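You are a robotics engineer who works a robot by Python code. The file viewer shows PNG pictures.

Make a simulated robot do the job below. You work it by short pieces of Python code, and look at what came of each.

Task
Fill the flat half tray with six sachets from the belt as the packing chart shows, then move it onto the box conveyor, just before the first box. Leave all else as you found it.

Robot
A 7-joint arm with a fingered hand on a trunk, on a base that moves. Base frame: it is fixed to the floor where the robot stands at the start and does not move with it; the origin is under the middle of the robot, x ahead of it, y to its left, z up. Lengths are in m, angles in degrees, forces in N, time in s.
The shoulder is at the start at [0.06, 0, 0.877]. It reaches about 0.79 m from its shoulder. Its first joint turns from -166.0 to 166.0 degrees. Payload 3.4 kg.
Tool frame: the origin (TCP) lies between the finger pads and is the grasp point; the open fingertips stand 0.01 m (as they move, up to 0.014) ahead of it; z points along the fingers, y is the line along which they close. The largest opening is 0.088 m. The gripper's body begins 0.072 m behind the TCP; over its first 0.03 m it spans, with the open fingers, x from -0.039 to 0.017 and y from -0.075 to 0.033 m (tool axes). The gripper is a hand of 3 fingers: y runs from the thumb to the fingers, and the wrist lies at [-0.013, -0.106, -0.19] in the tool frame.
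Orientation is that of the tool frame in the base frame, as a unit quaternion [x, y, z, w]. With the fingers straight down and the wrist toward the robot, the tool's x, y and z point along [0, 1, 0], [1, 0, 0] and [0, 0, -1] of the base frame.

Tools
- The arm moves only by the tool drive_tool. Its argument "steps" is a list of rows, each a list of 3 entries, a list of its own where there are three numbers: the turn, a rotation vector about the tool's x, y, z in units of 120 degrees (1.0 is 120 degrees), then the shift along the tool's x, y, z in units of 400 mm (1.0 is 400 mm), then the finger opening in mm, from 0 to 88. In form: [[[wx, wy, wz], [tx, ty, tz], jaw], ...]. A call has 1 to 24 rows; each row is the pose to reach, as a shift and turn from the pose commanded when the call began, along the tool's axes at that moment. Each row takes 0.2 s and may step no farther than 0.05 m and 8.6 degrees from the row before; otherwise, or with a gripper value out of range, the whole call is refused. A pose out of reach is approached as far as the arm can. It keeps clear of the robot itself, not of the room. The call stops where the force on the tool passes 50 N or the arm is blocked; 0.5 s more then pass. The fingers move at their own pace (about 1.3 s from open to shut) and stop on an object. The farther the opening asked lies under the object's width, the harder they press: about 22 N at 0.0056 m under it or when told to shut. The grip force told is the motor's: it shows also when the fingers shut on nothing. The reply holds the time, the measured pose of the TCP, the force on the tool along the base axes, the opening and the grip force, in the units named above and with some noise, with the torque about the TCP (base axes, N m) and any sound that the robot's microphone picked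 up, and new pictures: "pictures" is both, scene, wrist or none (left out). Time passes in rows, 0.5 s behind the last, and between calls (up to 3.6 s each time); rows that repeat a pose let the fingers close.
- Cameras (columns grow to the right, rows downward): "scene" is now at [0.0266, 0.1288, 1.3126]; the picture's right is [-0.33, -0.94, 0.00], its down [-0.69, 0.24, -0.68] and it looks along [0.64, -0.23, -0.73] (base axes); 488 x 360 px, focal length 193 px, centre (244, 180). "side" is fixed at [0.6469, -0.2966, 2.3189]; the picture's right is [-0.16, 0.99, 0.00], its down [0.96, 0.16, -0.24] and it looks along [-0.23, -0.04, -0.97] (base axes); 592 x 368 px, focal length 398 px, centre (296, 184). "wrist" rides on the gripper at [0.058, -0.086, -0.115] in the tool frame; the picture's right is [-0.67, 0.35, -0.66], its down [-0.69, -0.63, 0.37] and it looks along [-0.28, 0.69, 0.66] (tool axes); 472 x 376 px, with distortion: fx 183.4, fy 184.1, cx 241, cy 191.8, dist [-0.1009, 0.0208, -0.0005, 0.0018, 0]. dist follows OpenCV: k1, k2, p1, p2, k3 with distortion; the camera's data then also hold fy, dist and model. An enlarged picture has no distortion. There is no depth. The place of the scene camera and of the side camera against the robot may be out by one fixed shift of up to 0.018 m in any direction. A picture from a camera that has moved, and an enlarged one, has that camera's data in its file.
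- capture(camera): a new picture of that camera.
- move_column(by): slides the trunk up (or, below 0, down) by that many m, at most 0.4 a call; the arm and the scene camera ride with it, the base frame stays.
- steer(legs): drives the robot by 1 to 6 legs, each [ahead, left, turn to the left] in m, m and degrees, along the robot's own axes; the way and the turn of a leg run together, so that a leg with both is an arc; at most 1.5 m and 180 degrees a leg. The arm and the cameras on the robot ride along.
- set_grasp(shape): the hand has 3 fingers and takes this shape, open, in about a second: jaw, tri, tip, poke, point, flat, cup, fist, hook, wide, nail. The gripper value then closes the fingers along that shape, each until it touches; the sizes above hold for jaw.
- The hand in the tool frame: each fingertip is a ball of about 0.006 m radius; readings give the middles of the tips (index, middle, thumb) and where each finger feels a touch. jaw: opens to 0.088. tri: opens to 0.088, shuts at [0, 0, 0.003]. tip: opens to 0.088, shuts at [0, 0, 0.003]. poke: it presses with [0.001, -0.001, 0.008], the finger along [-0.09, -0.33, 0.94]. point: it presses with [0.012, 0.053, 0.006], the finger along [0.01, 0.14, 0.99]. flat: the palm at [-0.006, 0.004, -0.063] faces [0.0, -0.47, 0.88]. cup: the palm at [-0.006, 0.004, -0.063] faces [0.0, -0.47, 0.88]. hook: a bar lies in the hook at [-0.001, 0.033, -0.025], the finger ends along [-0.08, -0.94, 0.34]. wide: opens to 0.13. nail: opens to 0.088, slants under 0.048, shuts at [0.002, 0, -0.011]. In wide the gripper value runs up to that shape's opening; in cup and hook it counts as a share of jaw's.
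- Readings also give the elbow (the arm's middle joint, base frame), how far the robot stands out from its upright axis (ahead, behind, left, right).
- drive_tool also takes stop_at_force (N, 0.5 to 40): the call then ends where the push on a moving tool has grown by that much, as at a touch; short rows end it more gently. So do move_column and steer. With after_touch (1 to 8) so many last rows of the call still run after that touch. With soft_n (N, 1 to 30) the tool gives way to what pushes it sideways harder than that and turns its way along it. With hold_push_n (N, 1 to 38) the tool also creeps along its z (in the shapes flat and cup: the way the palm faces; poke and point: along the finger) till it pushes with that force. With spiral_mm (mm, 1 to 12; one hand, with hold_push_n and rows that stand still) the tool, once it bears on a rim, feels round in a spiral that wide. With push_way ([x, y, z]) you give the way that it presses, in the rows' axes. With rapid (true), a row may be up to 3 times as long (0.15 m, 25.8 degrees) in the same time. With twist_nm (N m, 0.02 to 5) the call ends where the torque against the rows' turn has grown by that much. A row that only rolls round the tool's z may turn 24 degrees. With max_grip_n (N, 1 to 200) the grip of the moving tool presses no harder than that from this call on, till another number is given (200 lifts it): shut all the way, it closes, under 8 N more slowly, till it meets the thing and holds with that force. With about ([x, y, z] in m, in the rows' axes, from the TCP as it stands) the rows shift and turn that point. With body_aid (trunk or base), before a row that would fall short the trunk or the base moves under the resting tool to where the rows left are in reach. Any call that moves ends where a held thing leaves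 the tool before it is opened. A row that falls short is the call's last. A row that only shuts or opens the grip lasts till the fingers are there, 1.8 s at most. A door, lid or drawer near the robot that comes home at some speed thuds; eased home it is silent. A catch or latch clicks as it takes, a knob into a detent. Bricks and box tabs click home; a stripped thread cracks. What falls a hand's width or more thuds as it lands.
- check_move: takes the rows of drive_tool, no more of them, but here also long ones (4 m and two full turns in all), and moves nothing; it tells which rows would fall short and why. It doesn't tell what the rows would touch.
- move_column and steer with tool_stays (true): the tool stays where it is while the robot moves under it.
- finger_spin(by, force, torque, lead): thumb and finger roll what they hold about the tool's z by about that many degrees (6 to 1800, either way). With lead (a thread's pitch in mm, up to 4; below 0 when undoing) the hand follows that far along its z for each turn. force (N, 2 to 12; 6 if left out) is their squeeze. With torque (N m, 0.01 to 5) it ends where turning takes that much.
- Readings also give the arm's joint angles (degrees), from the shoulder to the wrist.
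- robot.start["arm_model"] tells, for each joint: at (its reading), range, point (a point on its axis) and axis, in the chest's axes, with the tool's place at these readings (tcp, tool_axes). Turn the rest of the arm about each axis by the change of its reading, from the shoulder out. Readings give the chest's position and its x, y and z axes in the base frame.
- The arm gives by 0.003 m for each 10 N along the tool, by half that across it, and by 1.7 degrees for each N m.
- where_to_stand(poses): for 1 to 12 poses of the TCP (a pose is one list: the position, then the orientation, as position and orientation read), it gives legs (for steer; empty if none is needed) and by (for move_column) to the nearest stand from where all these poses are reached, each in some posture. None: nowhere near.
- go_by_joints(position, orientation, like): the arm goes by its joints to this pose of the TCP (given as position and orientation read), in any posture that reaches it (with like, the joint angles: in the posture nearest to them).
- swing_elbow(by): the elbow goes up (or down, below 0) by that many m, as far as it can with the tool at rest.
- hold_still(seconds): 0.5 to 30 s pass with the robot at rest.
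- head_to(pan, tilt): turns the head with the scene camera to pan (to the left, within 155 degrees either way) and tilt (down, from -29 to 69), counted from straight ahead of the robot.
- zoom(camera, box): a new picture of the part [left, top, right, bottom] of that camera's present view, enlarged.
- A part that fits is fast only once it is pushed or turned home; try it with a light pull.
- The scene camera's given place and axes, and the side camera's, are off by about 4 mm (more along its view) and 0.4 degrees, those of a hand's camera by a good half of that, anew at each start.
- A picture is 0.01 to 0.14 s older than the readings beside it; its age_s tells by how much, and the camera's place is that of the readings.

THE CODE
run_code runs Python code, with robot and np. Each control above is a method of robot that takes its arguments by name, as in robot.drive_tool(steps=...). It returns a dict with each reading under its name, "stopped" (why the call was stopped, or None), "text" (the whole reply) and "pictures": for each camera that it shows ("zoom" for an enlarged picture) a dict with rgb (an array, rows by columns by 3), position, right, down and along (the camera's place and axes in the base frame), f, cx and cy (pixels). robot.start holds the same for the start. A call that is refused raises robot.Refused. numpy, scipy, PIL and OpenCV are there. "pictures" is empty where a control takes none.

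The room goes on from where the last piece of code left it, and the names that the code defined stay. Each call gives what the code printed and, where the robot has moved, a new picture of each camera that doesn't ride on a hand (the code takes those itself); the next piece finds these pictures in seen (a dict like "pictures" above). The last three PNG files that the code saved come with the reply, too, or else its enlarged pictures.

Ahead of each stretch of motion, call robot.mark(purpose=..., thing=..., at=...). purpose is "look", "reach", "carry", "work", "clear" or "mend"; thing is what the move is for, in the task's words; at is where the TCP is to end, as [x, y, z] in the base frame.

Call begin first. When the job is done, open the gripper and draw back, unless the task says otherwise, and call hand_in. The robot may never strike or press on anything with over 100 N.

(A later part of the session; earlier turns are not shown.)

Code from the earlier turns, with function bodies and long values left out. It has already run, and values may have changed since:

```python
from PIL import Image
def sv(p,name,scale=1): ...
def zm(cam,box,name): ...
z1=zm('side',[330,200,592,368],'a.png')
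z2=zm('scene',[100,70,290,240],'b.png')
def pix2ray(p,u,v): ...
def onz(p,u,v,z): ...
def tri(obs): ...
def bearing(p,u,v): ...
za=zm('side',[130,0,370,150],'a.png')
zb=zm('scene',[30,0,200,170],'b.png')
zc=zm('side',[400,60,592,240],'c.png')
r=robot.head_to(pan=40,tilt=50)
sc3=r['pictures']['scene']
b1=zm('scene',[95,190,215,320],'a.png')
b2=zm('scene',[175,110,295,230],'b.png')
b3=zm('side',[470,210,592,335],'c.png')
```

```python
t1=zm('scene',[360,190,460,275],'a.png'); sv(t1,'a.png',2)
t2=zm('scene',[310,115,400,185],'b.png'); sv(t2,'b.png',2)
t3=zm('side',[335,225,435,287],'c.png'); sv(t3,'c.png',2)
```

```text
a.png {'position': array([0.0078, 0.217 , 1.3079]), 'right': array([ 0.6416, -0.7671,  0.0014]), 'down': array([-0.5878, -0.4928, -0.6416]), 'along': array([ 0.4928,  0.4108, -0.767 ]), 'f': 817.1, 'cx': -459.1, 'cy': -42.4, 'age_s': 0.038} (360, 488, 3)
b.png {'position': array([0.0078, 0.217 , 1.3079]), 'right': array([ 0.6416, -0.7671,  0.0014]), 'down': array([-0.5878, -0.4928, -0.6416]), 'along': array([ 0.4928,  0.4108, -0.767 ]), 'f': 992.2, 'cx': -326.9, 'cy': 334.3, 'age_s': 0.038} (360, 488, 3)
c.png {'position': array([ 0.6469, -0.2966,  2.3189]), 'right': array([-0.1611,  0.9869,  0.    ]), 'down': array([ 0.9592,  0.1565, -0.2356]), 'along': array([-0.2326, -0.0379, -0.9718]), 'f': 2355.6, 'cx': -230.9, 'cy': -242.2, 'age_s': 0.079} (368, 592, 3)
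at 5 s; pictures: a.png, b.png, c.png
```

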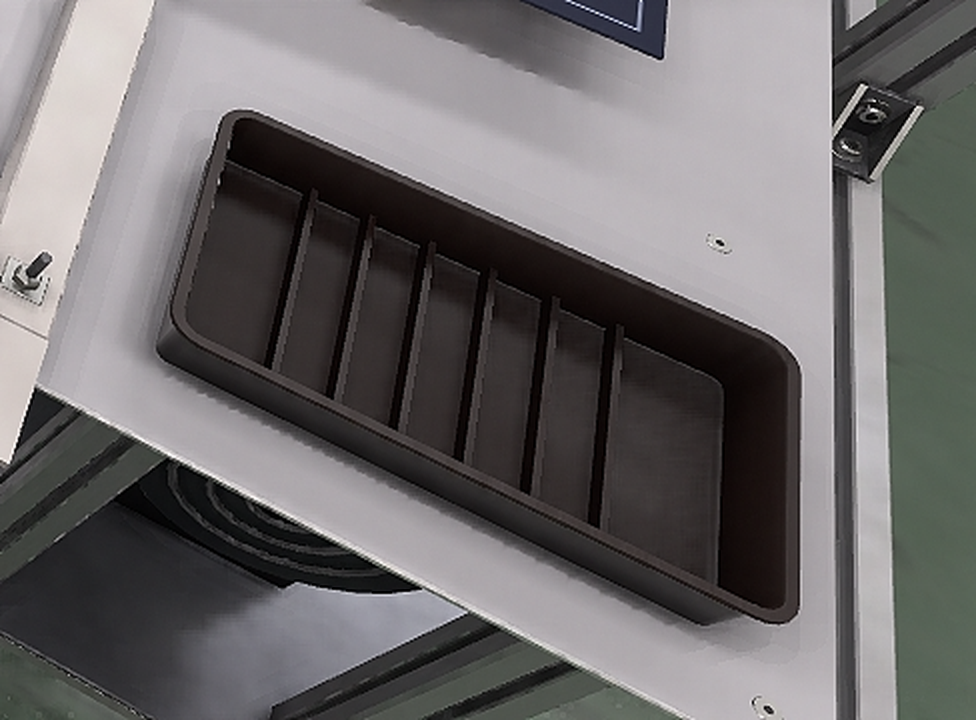

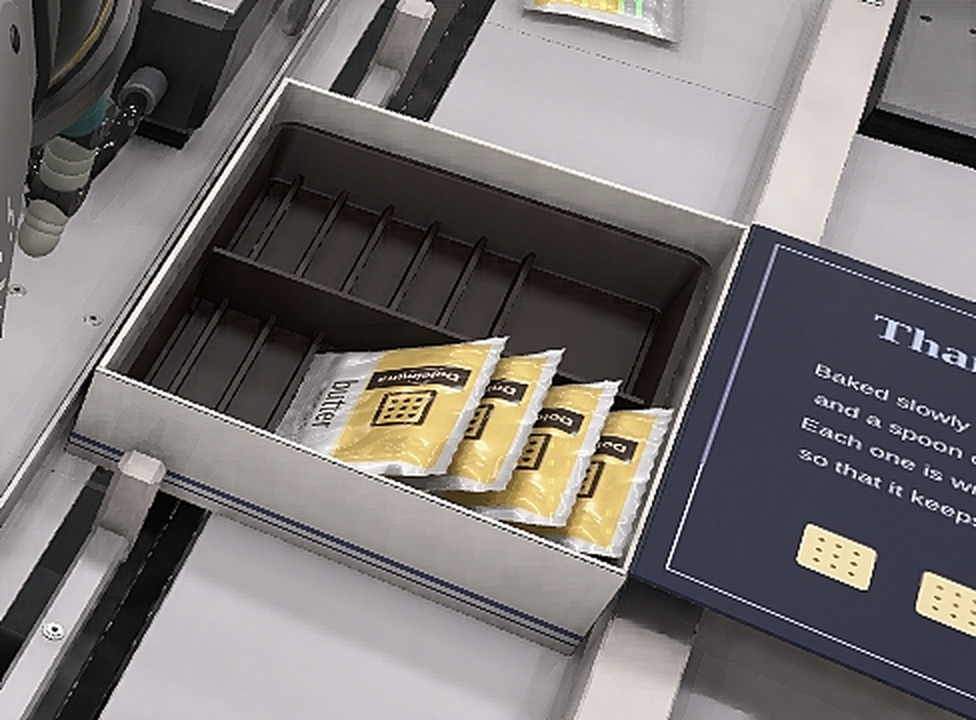

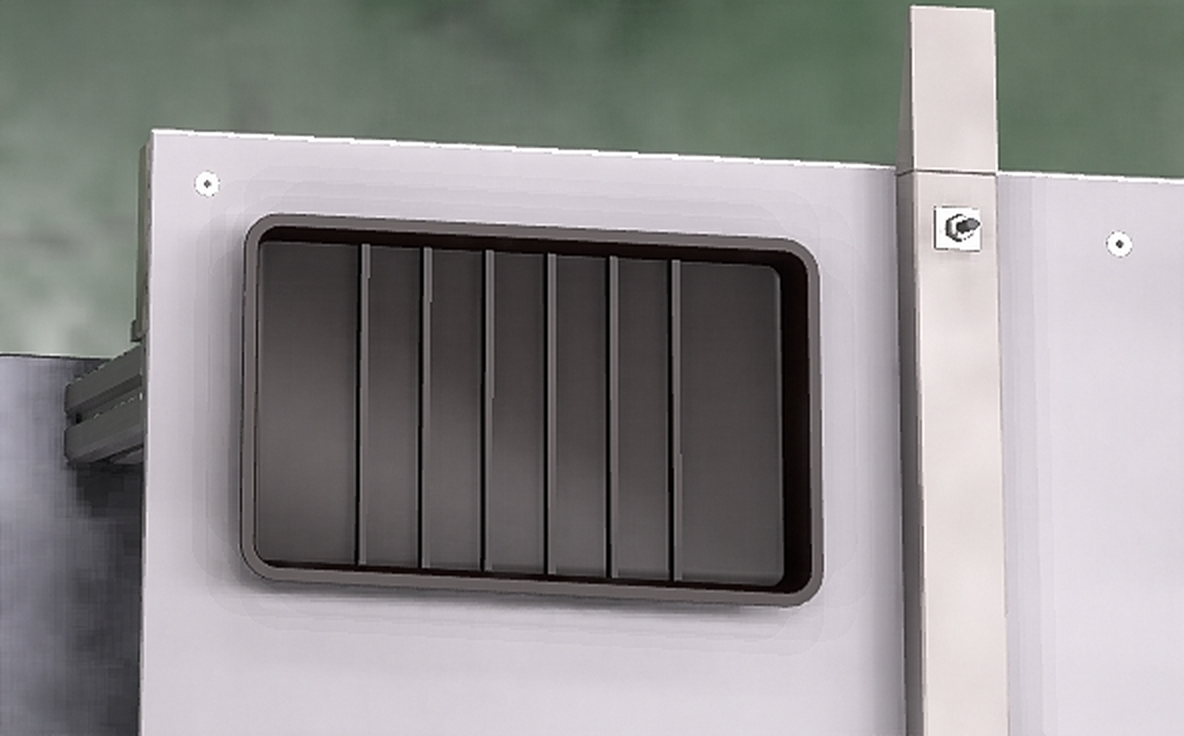

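```python
w1=zm('wrist',[0,60,200,230],'a.png'); sv(w1,'a.png',2)
w2=zm('wrist',[210,250,340,370],'b.png'); sv(w2,'b.png',2)
w3=zm('wrist',[90,140,270,320],'c.png'); sv(w3,'c.png',2)
```

```text
a.png {'position': array([0.3441, 0.417 , 1.0786]), 'right': array([ 0.348 , -0.6682,  0.6575]), 'down': array([-0.6293, -0.6864, -0.3644]), 'along': array([ 0.6948, -0.287 , -0.6594]), 'f': 357.3, 'cx': 539.8, 'cy': 290.7, 'age_s': 0.045} (376, 472, 3)
b.png {'position': array([0.3441, 0.417 , 1.0786]), 'right': array([ 0.348 , -0.6682,  0.6575]), 'down': array([-0.6293, -0.6864, -0.3644]), 'along': array([ 0.6948, -0.287 , -0.6594]), 'f': 494.3, 'cx': 134.2, 'cy': -158.6, 'age_s': 0.045} (376, 472, 3)
c.png {'position': array([0.3441, 0.417 , 1.0786]), 'right': array([ 0.348 , -0.6682,  0.6575]), 'down': array([-0.6293, -0.6864, -0.3644]), 'along': array([ 0.6948, -0.287 , -0.6594]), 'f': 346.7, 'cx': 367.7, 'cy': 105.4, 'age_s': 0.045} (376, 472, 3)
at 5 s; pictures: a.png, b.png, c.png
```

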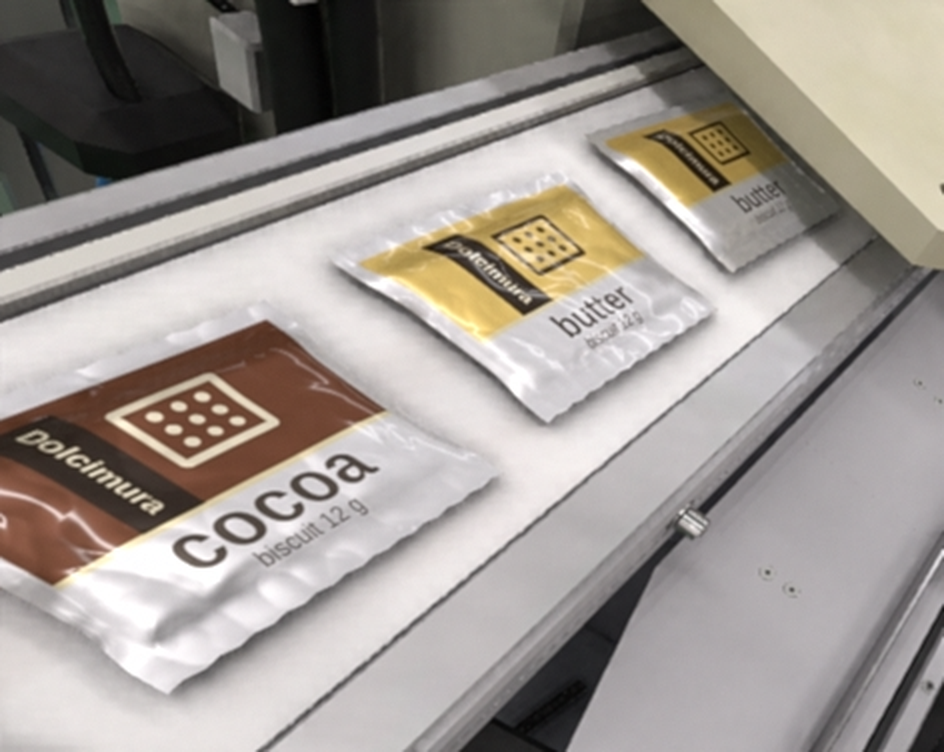

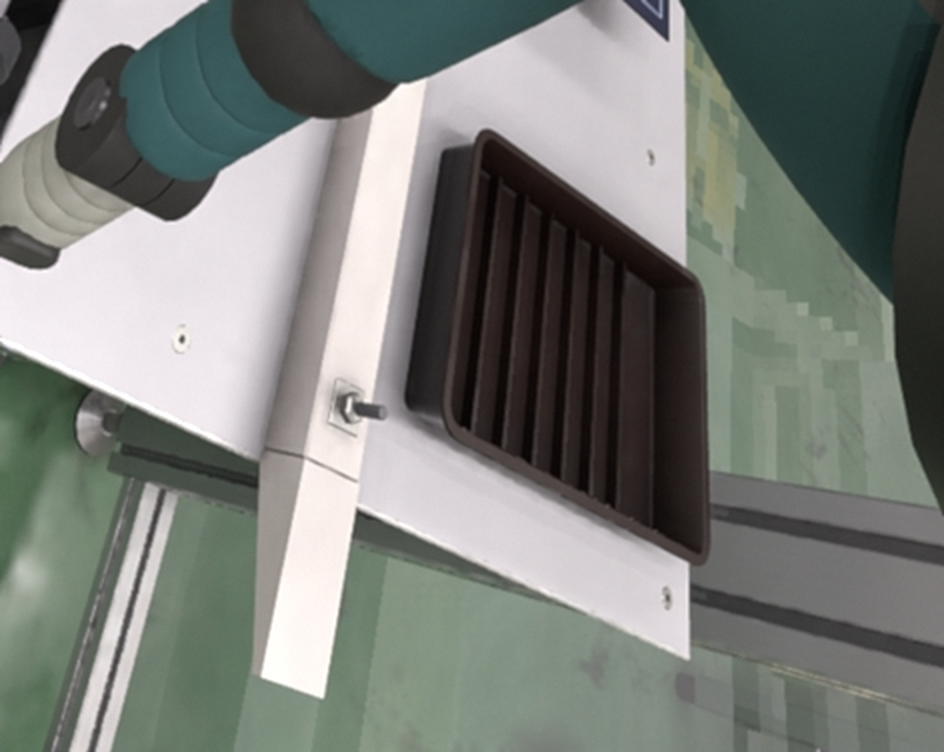

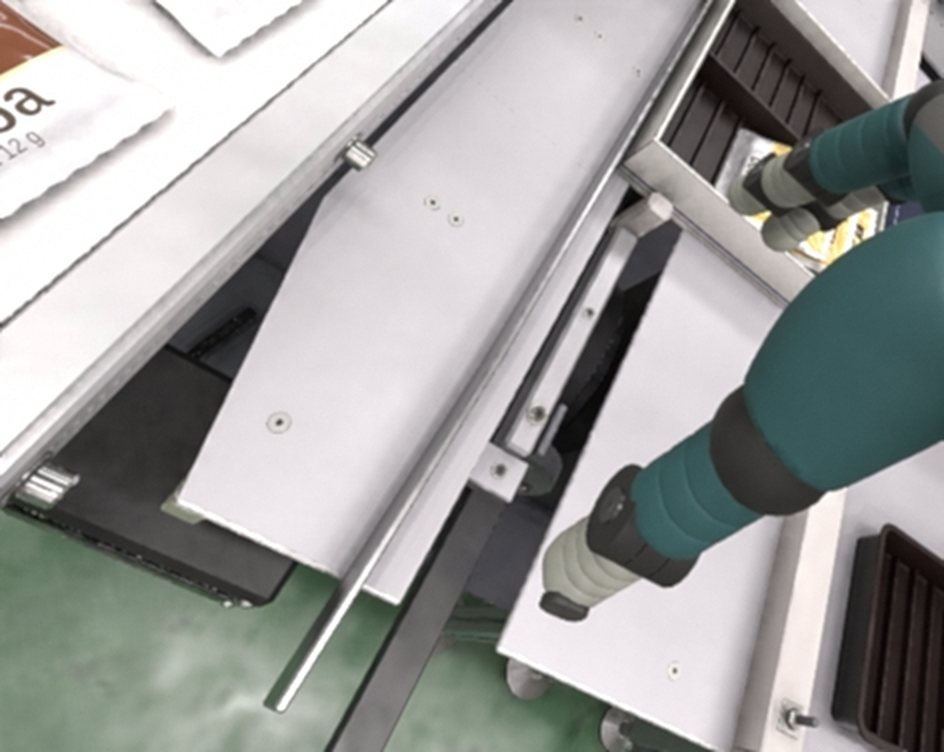

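```python
from scipy.spatial.transform import Rotation as R
from PIL import ImageDraw
def proj(p,X):
    d=np.asarray(X)-p['position']; z=d@p['along']
    return np.array([p['cx']+p['f']*(d@p['right'])/z, p['cy']+p.get('fy',p['f'])*(d@p['down'])/z])
st=r
print(st['position'],st['orientation'],st['fingertips'])
Rt=R.from_quat(st['orientation']); tips=[np.array(st['position'])+Rt.apply(t) for t in st['fingertips']]
def ov(p,pts,name,scale=2,rad=4,col=(255,0,0)):
    im=Image.fromarray(p['rgb']); im=im.resize((im.width*scale,im.height*scale),Image.LANCZOS); d=ImageDraw.Draw(im)
    for X in pts:
        u,v=proj(p,X)*scale; d.ellipse([u-rad,v-rad,u+rad,v+rad],outline=col)
    im.save(name)
f1=zm('side',[480,225,540,275],'a.png'); ov(f1,tips,'a.png')
f2=zm('scene',[290,105,350,155],'b.png'); ov(f2,tips,'b.png')
f3=zm('side',[490,115,590,200],'c.png'); sv(f3,'c.png',2)
print([proj(f1,t)*2 for t in tips],[proj(f2,t)*2 for t in tips])
```

```text
[0.4279, 0.3597, 0.964] [0.707, 0.707, -0.001, 0.001] [[0.0048, 0.0493, 0.0016], [-0.0092, 0.0494, 0.0027], [0.0003, -0.05, 0.0015]]
a.png {'position': array([ 0.6469, -0.2966,  2.3189]), 'right': array([-0.1611,  0.9869,  0.    ]), 'down': array([ 0.9592,  0.1565, -0.2356]), 'along': array([-0.2326, -0.0379, -0.9718]), 'f': 2928.5, 'cx': -1279.0, 'cy': -301.8, 'age_s': 0.079} (368, 592, 3)
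b.png {'position': array([0.0078, 0.217 , 1.3079]), 'right': array([ 0.6416, -0.7671,  0.0014]), 'down': array([-0.5878, -0.4928, -0.6416]), 'along': array([ 0.4928,  0.4108, -0.767 ]), 'f': 1389.1, 'cx': -303.2, 'cy': 540.0, 'age_s': 0.038} (360, 488, 3)
c.png {'position': array([ 0.6469, -0.2966,  2.3189]), 'right': array([-0.1611,  0.9869,  0.    ]), 'down': array([ 0.9592,  0.1565, -0.2356]), 'along': array([-0.2326, -0.0379, -0.9718]), 'f': 1722.7, 'cx': -689.5, 'cy': 298.7, 'age_s': 0.079} (368, 592, 3)
[array([429.54778199, 540.30751374]), array([365.36730302, 530.88646029]), array([428.44156431, 106.15306605])] [array([329.14201709, 446.87105947]), array([391.80432001, 479.12012994]), array([ 92.36607018, 715.44472523])]
at 5 s; pictures: a.png, b.png, c.png
```

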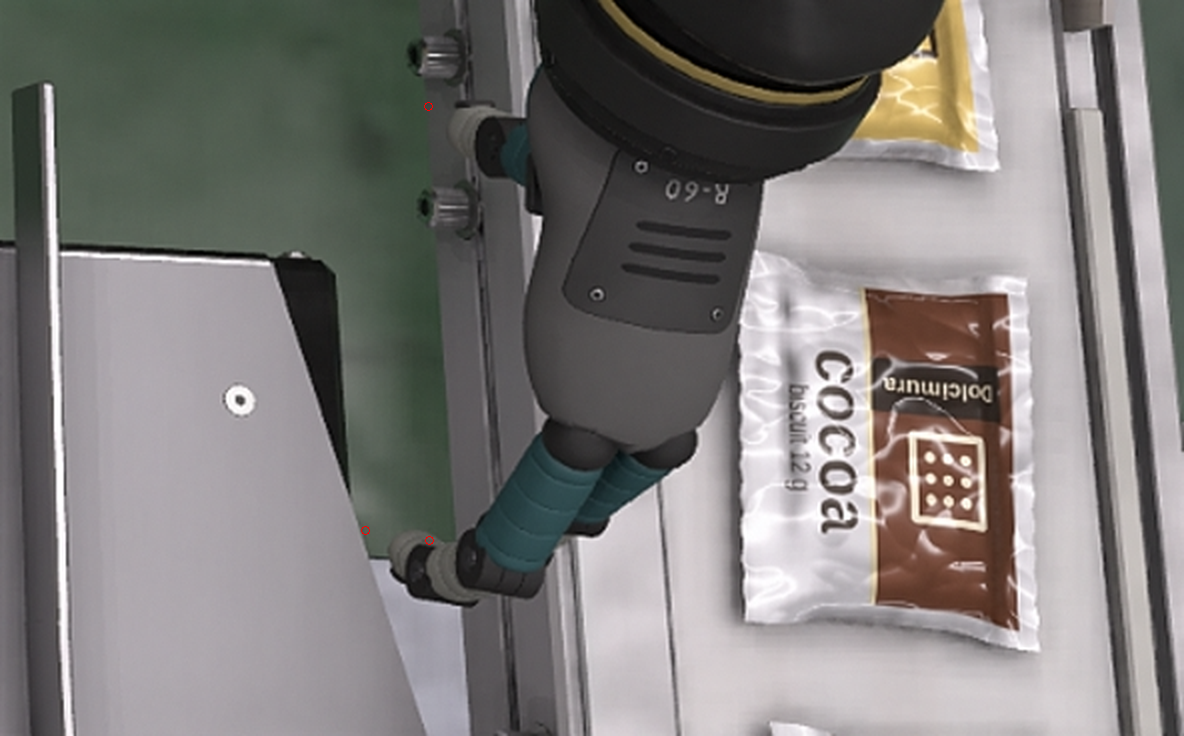

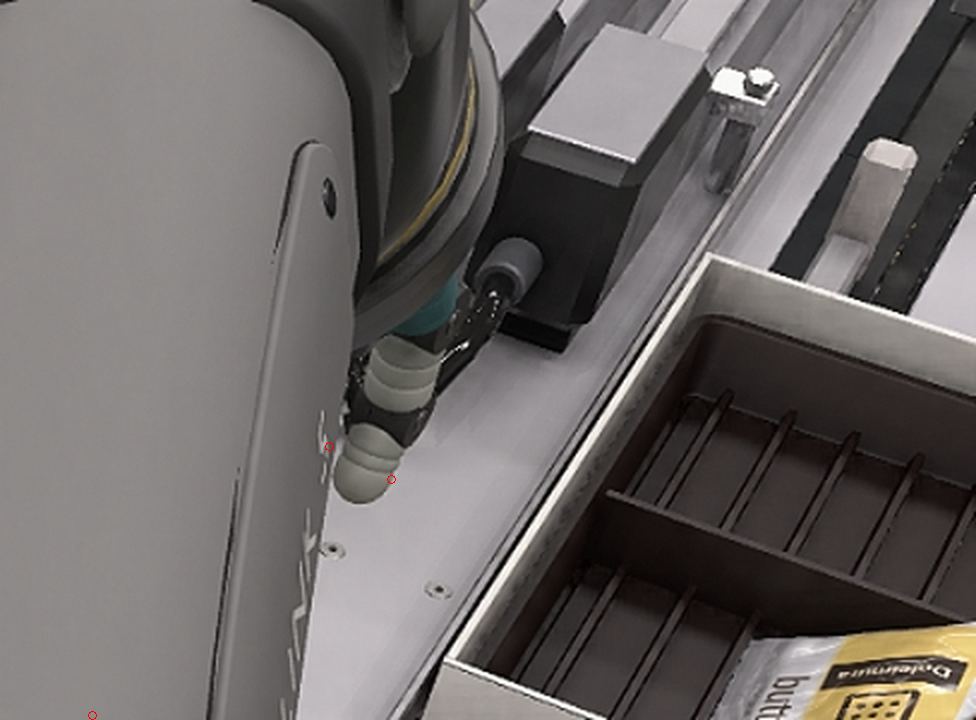

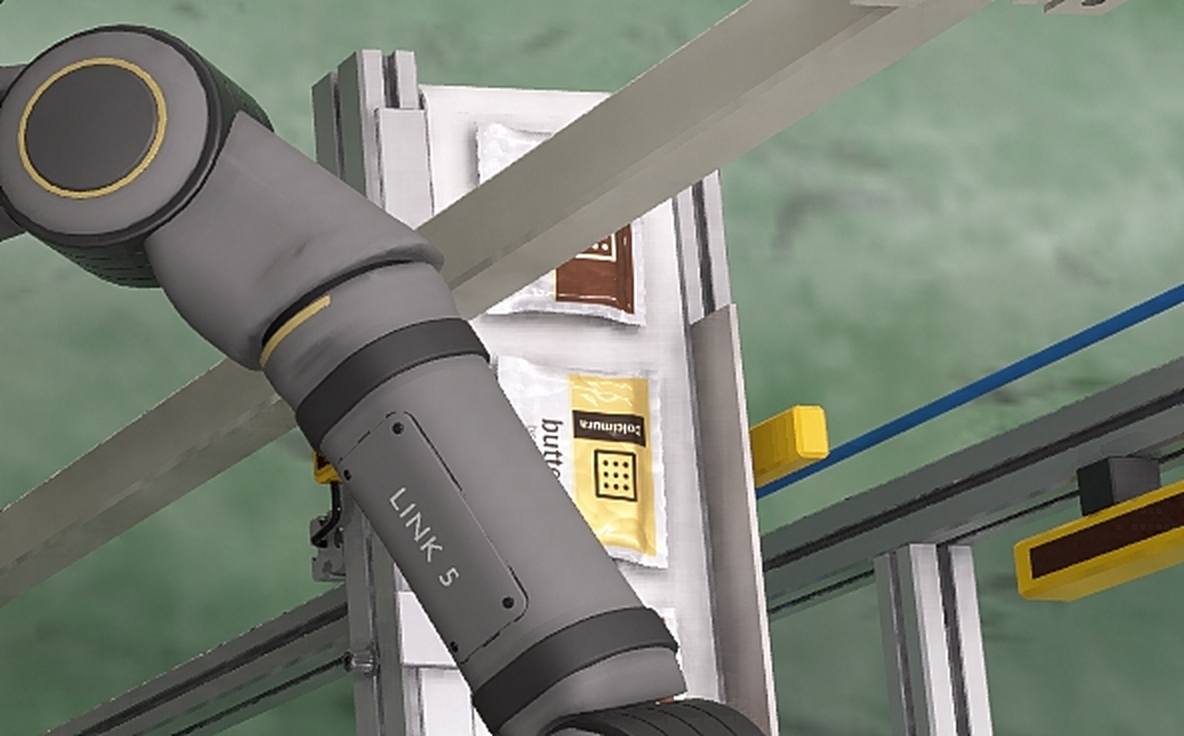

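```python
from scipy.optimize import least_squares
def camtype(p):
    if abs(p['position'][2]-2.3189)<1e-3: return 'side'
    return p.get('_t') or ('scene' if p['position'][2]>1.25 else 'wrist')
def corr(p,x):
    t=camtype(p); q=dict(p); M=np.array([p['right'],p['down'],p['along']]).T
    i={'scene':3,'side':9,'wrist':15}[t]
    pos=p['position']+M@x[i:i+3]
    if t!='wrist': pos=pos+x[:3]
    M2=M@R.from_rotvec(x[i+3:i+6]).as_matrix()
    q.update(position=pos,right=M2[:,0],down=M2[:,1],along=M2[:,2]); return q
H=lambda p,u,v:(p,u/2,v/2)
LM={
'S1':[H(t3,207,184),H(w2,667,598),H(t1,768,708)],
'S2':[H(t1,719,243),H(w2,650,157),(z1,76,197.5),(z2,341,189)],
'S3':[H(t3,1119,244),H(b3,227,209),H(w2,181,340),H(w3,674,671),(z2,232,305)],
'S4':[H(b3,560,248),H(f1,239,400),H(w3,279,422)],
'S5':[H(b3,561,434),H(w3,456,219),H(w1,791,590)],
'S6':[H(b3,583,434),H(w3,433,202),H(w1,767,572)],
'C3':[H(f1,948,481),H(w1,193,419),H(b2,560,263)],
'B3':[H(b3,861,471),H(w1,540,245),H(b2,654,165)],
'B4':[H(w1,718,143),H(b3,885,662)],
'bolt':[H(t3,973,223),H(w2,382,411),H(t1,47,257)],
'rail1':[H(t3,911,5),H(w2,325,697)],
'rail2':[H(t3,995,10),H(w2,262,678)],
'corner':[H(t3,152,129),H(w2,690,659)],
'blk':[H(b3,408,288),H(w3,499,470)],
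}
FIX=[(tips[1],H(f1,412,555)),(tips[2],H(f1,472,127)),(tips[1],H(f2,361,477))]
def solve(LM,FIX):
    names=list(LM); X0=np.concatenate([tri(LM[n])[0] for n in names])
    sig=np.array([.01]*3+[.003,.003,.006,.005,.005,.005]*2+[.002,.002,.003,.003,.003,.003])
    def res(v):
        x=v[:21]; out=list(x/sig)
        for i,n in enumerate(names):
            X=v[21+3*i:24+3*i]
            for p,u,vv in LM[n]:
                q=corr(p,x); e=(proj(q,X)-[u,vv])/p['f']*np.linalg.norm(X-q['position'])
                out+=list(e/0.0008)
        for X,(p,u,vv) in FIX:
            q=corr(p,x); e=(proj(q,X)-[u,vv])/p['f']*np.linalg.norm(X-q['position']); out+=list(e/0.0012)
        return np.array(out)
    so=least_squares(res,np.r_[np.zeros(21),X0],loss='soft_l1',x_scale=0.001)
    return so.x[:21],{n:so.x[21+3*i:24+3*i] for i,n in enumerate(names)},so
xc,P,so=solve(LM,FIX)
np.set_printoptions(precision=4,suppress=True,linewidth=150)
print(xc.reshape(-1,3)); 
for n in P: print(n,P[n],[np.round((proj(corr(p,xc),P[n])-[u,v])/p['f']*np.linalg.norm(P[n]-p['position'])*1000,1) for p,u,v in LM[n]])
print(so.fun[-6:])
```

```text
[[-0.0022 -0.0059  0.0038]
 [ 0.0007  0.0004 -0.0088]
 [-0.0022 -0.0067 -0.0012]
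 [ 0.0004 -0.0002  0.0015]
 [ 0.002  -0.0034  0.0028]
 [ 0.0011 -0.0014 -0.0023]
 [ 0.0008 -0.0001  0.0055]]
S1 [ 0.4558 -0.1142  0.752 ] [array([ 0.2, -0.3]), array([-0.2, -0.2]), array([0.2, 0. ])]
S2 [ 0.6408 -0.0758  0.752 ] [array([-0.4, -0.2]), array([0.1, 0.2]), array([-0.1,  0.1]), array([ 0.5, -0.2])]
S3 [0.4279 0.1848 0.752 ] [array([-0.3, -0.1]), array([-0.1,  0.1]), array([ 0. , -0.2]), array([0.1, 0.2]), array([-0.5,  0.1])]
S4 [0.419  0.4035 0.7531] [array([0.1, 0.3]), array([ 0.1, -0. ]), array([0. , 0.3])]
S5 [0.5382 0.4097 0.7527] [array([-0.2, -0.2]), array([-0.2, -0.1]), array([ 0.2, -0.2])]
S6 [0.5362 0.4234 0.754 ] [array([0.1, 0. ]), array([-0.2, -0. ]), array([0.3, 0.1])]
C3 [0.4206 0.5489 0.8224] [array([ 0. , -0.3]), array([ 0.3, -0.2]), array([-0.6,  0.1])]
B3 [0.536  0.5605 0.8241] [array([-0.2, -0. ]), array([-0.1, -0.4]), array([0.2, 0.2])]
B4 [0.6465 0.5755 0.8264] [array([-0. , -0.1]), array([-0.1,  0. ])]
bolt [0.4347 0.1256 0.7929] [array([0. , 0.4]), array([-0.1,  0.3]), array([ 0. , -0.1])]
rail1 [0.3645 0.1041 0.7755] [array([0. , 0.4]), array([-0. ,  0.2])]
rail2 [0.361  0.1314 0.7757] [array([-0. , -0.4]), array([ 0. , -0.2])]
corner [ 0.441  -0.1347  0.752 ] [array([-0., -0.]), array([ 0., -0.])]
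blk [0.459  0.3124 0.7372] [array([0.1, 0.2]), array([0. , 0.2])]
[ 0.3163 -0.3238  0.6023  0.1769  1.3297  0.1833]
at 5 s; pictures: none, as the robot has not moved
```

```python
C=lambda p:corr(p,xc)
def T(*obs): return tri([(C(p),u/2,v/2) for p,u,v in obs])
def Z(p,u,v,z): return onz(C(p),u/2,v/2,z).round(4)
print('sachet C3 corners')
print(T((f1,1039,652),(w1,266,302),(b2,573,222)))
print(T((f1,746,622),(w1,498,478),(b2,657,268)))
print(T((f1,752,250),(w1,170,693),(b2,570,351)))
print(T((f1,1027,277),(b2,478,303)))
print('B3 corners')
print(T((b3,892,387),(w1,332,260),(b2,585,203)))
print(T((b3,774,378),(w1,546,422),(b2,668,241)))
print(T((b3,780,533),(w1,714,313)))
print(T((b3,899,542),(w1,567,171),(b2,660,131)))
print('belt end',T((f3,420,86),(b1,420,622)),T((f3,377,109),(b1,480,621)),T((f3,428,110),(b1,445,587)))
print('guide',T((f3,735,305),(b1,434,222)))
print('ribs far end top', [T((t3,a,b),(t1,c,d))[0] for a,b,c,d in [(677,581,315,189),(614,577,373,216),(551,574,433,242),(487,571,494,269),(425,568,557,297),(362,565,621,325)]])
for z in (0.782,0.785,0.788):
    print(z,[Z(t3,*q,z) for q in [(244,400),(822,420),(530,224),(530,593)]],[Z(t1,*q,z) for q in [(800,500),(195,220),(480,487),(500,213)]])
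```

```text
sachet C3 corners
(array([0.4591, 0.5719, 0.8195]), array([0.0016, 0.0014, 0.0025]))
(array([0.4626, 0.5028, 0.8156]), array([0.0008, 0.0012, 0.0004]))
(array([0.3699, 0.498 , 0.8194]), array([0.0022, 0.002 , 0.0009]))
(array([0.3655, 0.5692, 0.8174]), array([0.0013, 0.0013]))
B3 corners
(array([0.4817, 0.5794, 0.8182]), array([0.0026, 0.0001, 0.0026]))
(array([0.487 , 0.5105, 0.8169]), array([0.0002, 0.0014, 0.0016]))
(array([0.5803, 0.5168, 0.8141]), array([0.0009, 0.0009]))
(array([0.5746, 0.5852, 0.82  ]), array([0.0014, 0.0001, 0.0014]))
belt end (array([-0.0956,  0.424 ,  0.811 ]), array([0.0001, 0.0001])) (array([-0.0793,  0.4038,  0.8144]), array([0.0006, 0.0006])) (array([-0.0812,  0.4249,  0.8171]), array([0.0003, 0.0003]))
guide (array([0.0035, 0.5525, 0.8423]), array([0.0002, 0.0002]))
ribs far end top [array([0.5595, 0.051 , 0.7588]), array([0.5614, 0.0307, 0.7586]), array([0.5637, 0.0104, 0.7588]), array([ 0.5661, -0.01  ,  0.7586]), array([ 0.5683, -0.0301,  0.7588]), array([ 0.5706, -0.0503,  0.7589])]
0.782 [array([ 0.5263, -0.0974,  0.782 ]), array([0.5031, 0.0864, 0.782 ]), array([ 0.4558, -0.0129,  0.782 ]), array([ 0.5719, -0.0001,  0.782 ])] [array([ 0.5136, -0.0961,  0.782 ]), array([0.494 , 0.0876, 0.782 ]), array([ 0.4509, -0.0151,  0.782 ]), array([0.5695, 0.0025, 0.782 ])]
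0.785 [array([ 0.5266, -0.0978,  0.785 ]), array([0.5034, 0.0856, 0.785 ]), array([ 0.4562, -0.0135,  0.785 ]), array([ 0.572 , -0.0007,  0.785 ])] [array([ 0.5107, -0.0944,  0.785 ]), array([0.4912, 0.0883, 0.785 ]), array([ 0.4484, -0.0139,  0.785 ]), array([0.5663, 0.0037, 0.785 ])]
0.788 [array([ 0.5268, -0.0982,  0.788 ]), array([0.5037, 0.0849, 0.788 ]), array([ 0.4566, -0.014 ,  0.788 ]), array([ 0.5722, -0.0013,  0.788 ])] [array([ 0.5078, -0.0927,  0.788 ]), array([0.4885, 0.089 , 0.788 ]), array([ 0.4459, -0.0126,  0.788 ]), array([0.5632, 0.0048, 0.788 ])]
at 5 s; pictures: none, as the robot has not moved
```

```python
o1=zm('scene',[0,0,240,240],'a.png'); sv(o1,'a.png',2)
o2=zm('side',[492,60,592,200],'b.png'); sv(o2,'b.png',2)
o3=zm('side',[472,270,592,368],'c.png'); sv(o3,'c.png',2)
```

```text
a.png {'position': array([0.0078, 0.217 , 1.3079]), 'right': array([ 0.6416, -0.7671,  0.0014]), 'down': array([-0.5878, -0.4928, -0.6416]), 'along': array([ 0.4928,  0.4108, -0.767 ]), 'f': 289.4, 'cx': 366.0, 'cy': 270.0, 'age_s': 0.038} (360, 488, 3)
b.png {'position': array([ 0.6469, -0.2966,  2.3189]), 'right': array([-0.1611,  0.9869,  0.    ]), 'down': array([ 0.9592,  0.1565, -0.2356]), 'along': array([-0.2326, -0.0379, -0.9718]), 'f': 1045.9, 'cx': -186.1, 'cy': 325.9, 'age_s': 0.079} (368, 592, 3)
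c.png {'position': array([ 0.6469, -0.2966,  2.3189]), 'right': array([-0.1611,  0.9869,  0.    ]), 'down': array([ 0.9592,  0.1565, -0.2356]), 'along': array([-0.2326, -0.0379, -0.9718]), 'f': 1494.2, 'cx': -519.5, 'cy': -322.9, 'age_s': 0.079} (368, 592, 3)
at 5 s; pictures: a.png, b.png, c.png
```

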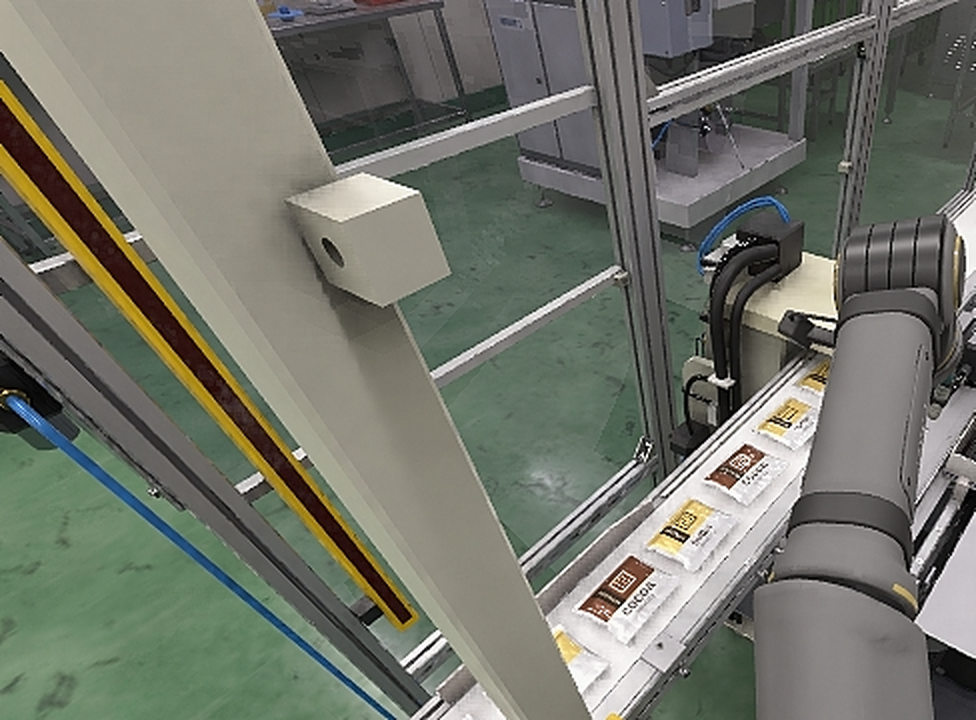

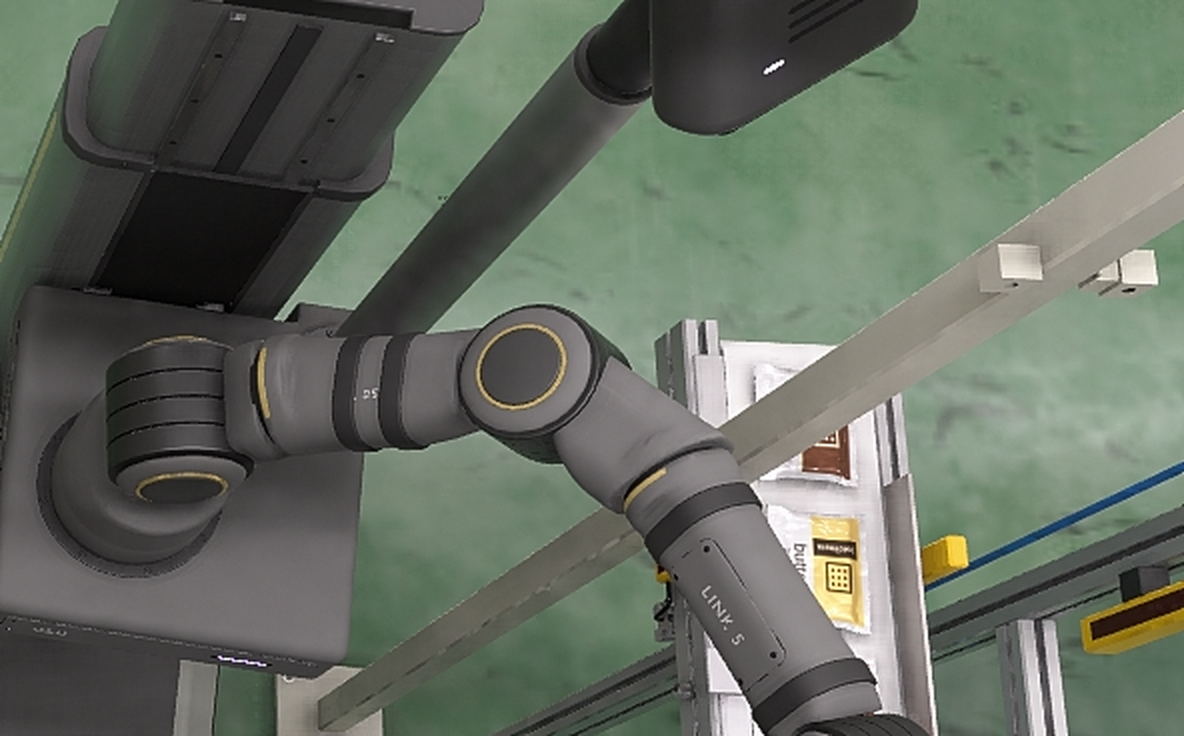

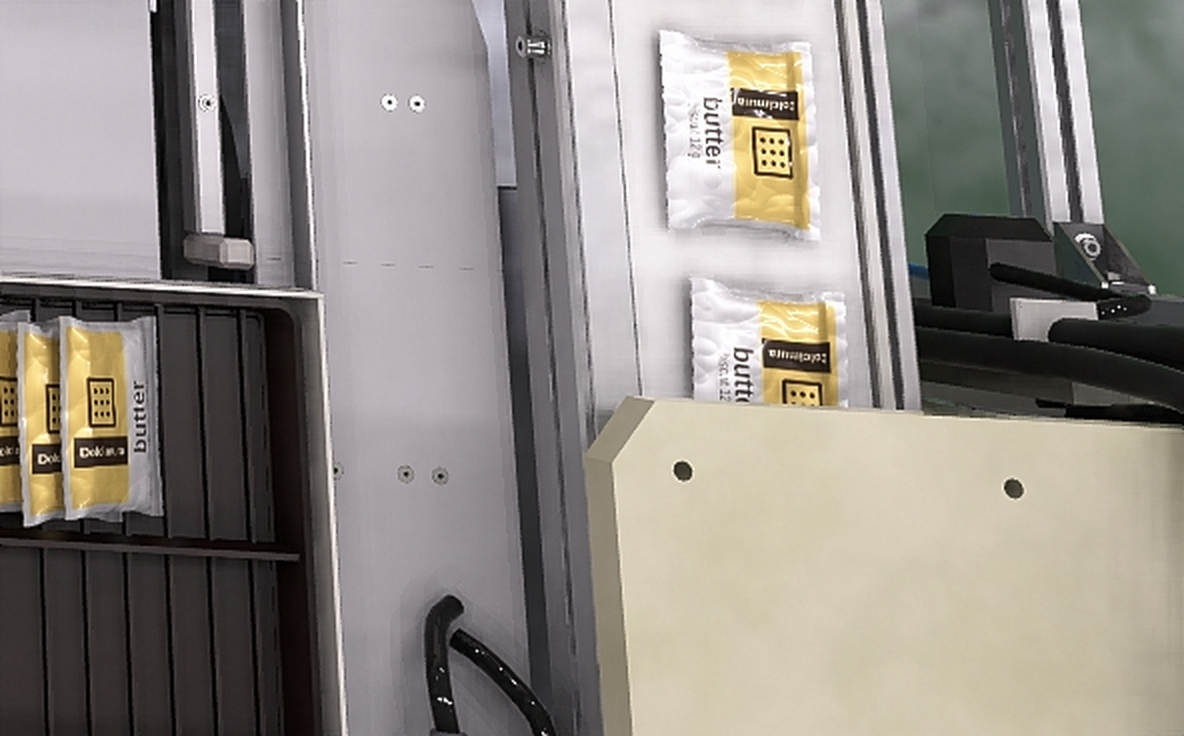

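```python
def edge_line(p,a,b,z):
    # silhouette plane through camera and two image points; its 2D line at height z: n.xy = c
    q=C(p); n=np.cross(pix2ray(q,a[0]/2,a[1]/2),pix2ray(q,b[0]/2,b[1]/2)); k=np.linalg.norm(n[:2]); n/=k
    return n[:2], n@q['position']-n[2]*z
for z in (0.1,0.8,1.0,1.2):
    L=[edge_line(b1,(365,0),(868,668),z),edge_line(b1,(597,0),(888,630),z)]
    S=[edge_line(o2,(320,703),(1184,108),z),edge_line(o2,(330,732),(1184,188),z)]
    print(z,[np.linalg.solve([l[0],s_[0]],[l[1],s_[1]]).round(3) for l in L for s_ in S])
print('block',T((o1,414,191),(o2,1038,245)),T((o1,340,222),(o2,1003,245)),T((o1,414,191),(o2,1043,277)),T((o1,331,250),(o2,1011,285)))
print('curtain bottom',T((b1,400,88),(f3,1015,542)),T((b1,372,112),(f3,1015,542)),T((b1,400,88),(f3,1020,597)))
print('rail',T((b1,372,180),(f3,900,547)))
print('far sensor',Z(f3,815,430,0.85),'near sensor',Z(b1,755,285,0.84))
print('base',[Z(zc,u,v,0.2) for u,v in [(140,600),(410,640),(430,540),(150,310)]])
print('chest',[Z(zc,u,v,0.72) for u,v in [(250,482),(535,515),(545,350),(285,225)]])
print('cover',[Z(o3,u,v,z) for z in (0.9,0.95) for u,v in [(656,399),(612,460),(1184,425)]], T((o3,683,470),(w1,942,187)))
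print('sachets')
for n,p,qs in [('C1',b1,[(329,427),(495,266),(594,356),(420,537)]),('C2',b2,[(221,560),(341,445),(444,503),(333,627)]),('B2',b2,[(364,432),(466,333),(558,375),(467,486)]),('C3',b2,[(478,303),(573,222),(657,268),(570,351)]),('B3',o3,[(812,43),(821,241),(667,228),(659,30)]),('B1',f3,[(660,368),(668,568),(500,355)])]:
    Q=np.array([Z(p,u,v,0.8175) for u,v in qs]); print(n,Q[:,:2].tolist(),Q.mean(0))
```

```text
0.1 [array([0.023, 0.379]), array([0.028, 0.424]), array([0.049, 0.351]), array([0.06 , 0.386])]
0.8 [array([0.02 , 0.378]), array([0.025, 0.423]), array([0.049, 0.348]), array([0.06 , 0.382])]
1.0 [array([0.02 , 0.378]), array([0.024, 0.423]), array([0.049, 0.346]), array([0.06 , 0.381])]
1.2 [array([0.019, 0.377]), array([0.023, 0.423]), array([0.049, 0.345]), array([0.06, 0.38])]
block (array([0.0588, 0.3587, 1.2752]), array([0.0101, 0.0101])) (array([0.0473, 0.3542, 1.2673]), array([0.0001, 0.0001])) (array([0.0679, 0.3709, 1.2671]), array([0.0052, 0.0052])) (array([0.0541, 0.3749, 1.2499]), array([0.0069, 0.0069]))
curtain bottom (array([0.0422, 0.7709, 0.6934]), array([0.0037, 0.0037])) (array([0.0225, 0.8062, 0.6457]), array([0.0002, 0.0002])) (array([0.0475, 0.8149, 0.638 ]), array([0.0009, 0.0009]))
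rail (array([-0.0033,  0.8146,  0.5593]), array([0.0098, 0.0098]))
far sensor [0.0601 0.5841 0.85  ] near sensor [0.0819 0.4128 0.84  ]
base [array([ 0.2233, -0.1553,  0.2   ]), array([0.22  , 0.2022, 0.2   ]), array([0.0815, 0.2156, 0.2   ]), array([-0.1824, -0.1967,  0.2   ])]
chest [array([ 0.1881, -0.0974,  0.72  ]), array([0.1768, 0.1909, 0.72  ]), array([-0.0007,  0.1874,  0.72  ]), array([-0.0968, -0.0944,  0.72  ])]
cover [array([0.659 , 0.4674, 0.9   ]), array([0.6883, 0.4487, 0.9   ]), array([0.6324, 0.7012, 0.9   ]), array([0.6585, 0.4403, 0.95  ]), array([0.6867, 0.4223, 0.95  ]), array([0.6328, 0.6659, 0.95  ])] (array([0.6883, 0.4946, 0.8756]), array([0.001, 0.001]))
sachets
C1 [[-0.0802, 0.5187], [0.0102, 0.5268], [0.0148, 0.4542], [-0.0778, 0.4485]] [-0.0332  0.487   0.8175]
C2 [[0.142, 0.5426], [0.2336, 0.5505], [0.2416, 0.4798], [0.1522, 0.4702]] [0.1923 0.5108 0.8175]
B2 [[0.2483, 0.5475], [0.3415, 0.5559], [0.351, 0.4919], [0.2578, 0.4781]] [0.2996 0.5183 0.8175]
C3 [[0.3651, 0.5676], [0.4612, 0.5706], [0.4611, 0.5021], [0.3702, 0.4987]] [0.4144 0.5347 0.8175]
B3 [[0.4811, 0.5829], [0.5744, 0.5885], [0.5801, 0.5152], [0.4867, 0.509]] [0.5306 0.5489 0.8175]
B1 [[0.0286, 0.5338], [0.1229, 0.5393], [0.0338, 0.4618]] [0.0618 0.5116 0.8175]
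at 5 s; pictures: none, as the robot has not moved
```

```python
import cv2
A0,_=T((za,174,156),(zb,785,512)); print(A0)
A1=Z(za,822,470,A0[2]); print(A1,np.linalg.norm(A1-A0))
# top corner
q=C(za); 
for h in (0.25,0.28,0.3,0.32): print(h,Z(za,772,215,A0[2]+h))
e=(A0-A1)/np.linalg.norm(A0-A1); W=np.linalg.norm(A1-A0)
q=C(zb); Hh=0.32
us,vs=np.meshgrid(np.linspace(-0.02,W+0.02,1100),np.linspace(Hh,-0.02,800))
X=A1+us[...,None]*e+vs[...,None]*np.array([0,0,1.])
d=X-q['position']; zz=d@q['along']
mx=(q['cx']+q['f']*(d@q['right'])/zz-.5).astype('f4'); my=(q['cy']+q['f']*(d@q['down'])/zz-.5).astype('f4')
im=cv2.remap(zb['rgb'],mx,my,cv2.INTER_CUBIC)
x0=int(0.02/(W+0.04)*1100); cv2.line(im,(x0,0),(x0,800),(255,0,0),1); cv2.line(im,(1100-x0,0),(1100-x0,800),(255,0,0),1)
Image.fromarray(im).save('a.png')
```

```text
[ 0.0195 -0.786   1.3243]
[ 0.1591 -0.3819  1.3243] 0.4275335893236928
0.25 [ 0.1659 -0.4022  1.5743]
0.28 [ 0.1852 -0.3981  1.6043]
0.3 [ 0.198  -0.3955  1.6243]
0.32 [ 0.2108 -0.3928  1.6443]
at 5 s; pictures: a.png
```

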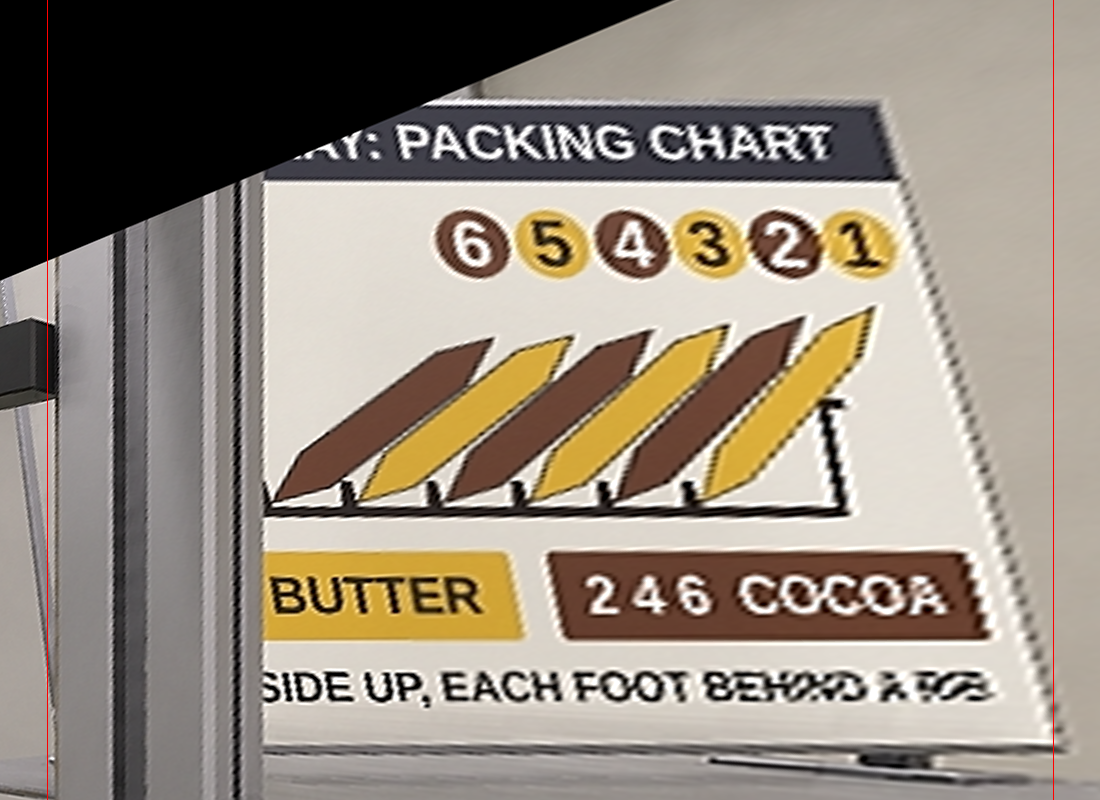

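```python
am=robot.start['arm_model']
AT=np.array(am['at']); RNG=np.array(am['range']); PT=np.array(am['point']); AX=np.array(am['axis']); AX/=np.linalg.norm(AX,axis=1)[:,None]
TCP0=np.array(am['tcp']); R0=R.from_matrix(np.array(am['tool_axes']).T).as_matrix()
def rot(a,t):
    K=np.array([[0,-a[2],a[1]],[a[2],0,-a[0]],[-a[1],a[0],0]]); return np.eye(3)+np.sin(t)*K+(1-np.cos(t))*K@K
def Rz(d): return rot([0,0,1],np.radians(d))
def fk(q,stand):
    # stand: x,y,heading,chest z
    M=Rz(stand[2]); t=np.array([stand[0],stand[1],stand[3]]); pts=[];axs=[]
    for i in range(7):
        p=M@PT[i]+t; a=M@AX[i]; pts.append(p); axs.append(a)
        Ri=rot(a,np.radians(q[i]-AT[i])); M=Ri@M; t=Ri@(t-p)+p
    return M@TCP0+t, M@R0, np.array(pts), np.array(axs)
def jac(p,pts,axs): return np.vstack([np.cross(axs,p-pts).T,axs.T])
def ik(pos,Rm,q0,stand,it=60,qref=None):
    q=np.array(q0,float)
    for k in range(it):
        p,M,pts,axs=fk(q,stand); e=np.r_[pos-p,R.from_matrix(Rm@M.T).as_rotvec()*0.2]
        if np.linalg.norm(e)<2e-5 and qref is None: break
        J=jac(p,pts,axs); J[3:]*=0.2
        Jp=J.T@np.linalg.inv(J@J.T+1e-4*np.eye(6)); dq=np.degrees(Jp@e)
        if qref is not None and k<it-10: dq+=0.2*(np.eye(7)-Jp@J)@(qref-q)
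        m=np.abs(dq).max()
        if m>15: dq*=15/m
        q=np.clip(q+dq,RNG[:,0],RNG[:,1])
    p,M,pts,axs=fk(q,stand); e=np.r_[pos-p,R.from_matrix(Rm@M.T).as_rotvec()*0.2]
    return q,np.linalg.norm(e)
S0=(-0.0016,0.0023,0,0.8764)
p,M,pts,axs=fk(AT,S0); print(p,M,pts,sep='\n')
print(np.linalg.norm(pts[3]-pts[1]),np.linalg.norm(pts[5]-pts[3]),np.linalg.norm(pts[6]-pts[5]))
p,M,pts,axs=fk([0,0,0,0,0,0,0],S0); print(p,pts,axs,sep='\n')
print(robot.check_move(steps=[[[0,0,0],[0.1,0,0],88]])['text'])
```

```text
[0.4274 0.3593 0.9649]
[[ 0.0001  1.     -0.0003]
 [ 1.     -0.0001  0.0017]
 [ 0.0017 -0.0003 -1.    ]]
[[0.0588 0.0014 0.7232]
 [0.0589 0.0012 0.8767]
 [0.0513 0.058  0.9297]
 [0.0674 0.1956 1.0531]
 [0.1376 0.2581 1.1002]
 [0.3216 0.3463 1.1547]
 [0.3637 0.3464 1.0988]]
0.2626415237543371 0.3124911038733743 0.06998021148867735
[0.089 0.013 1.663]
[[0.0588 0.0014 0.7232]
 [0.0589 0.0012 0.8767]
 [0.059  0.0011 0.9548]
 [0.0933 0.0009 1.1371]
 [0.0591 0.0008 1.2365]
 [0.0592 0.0005 1.4477]
 [0.0593 0.0005 1.5177]]
[[-0.0005  0.0013 -1.    ]
 [ 0.      1.      0.0012]
 [ 0.0004 -0.0012  1.    ]
 [ 0.      1.      0.0013]
 [ 0.0005 -0.0012  1.    ]
 [ 0.0001  1.      0.0012]
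 [ 0.0005 -0.0011  1.    ]]
every row is in reach
fingertips at the last pose, as now bent (base frame): [[0.477, 0.404, 0.963], [0.478, 0.39, 0.962], [0.378, 0.399, 0.964]]
at 5 s; pictures: scene, side
```

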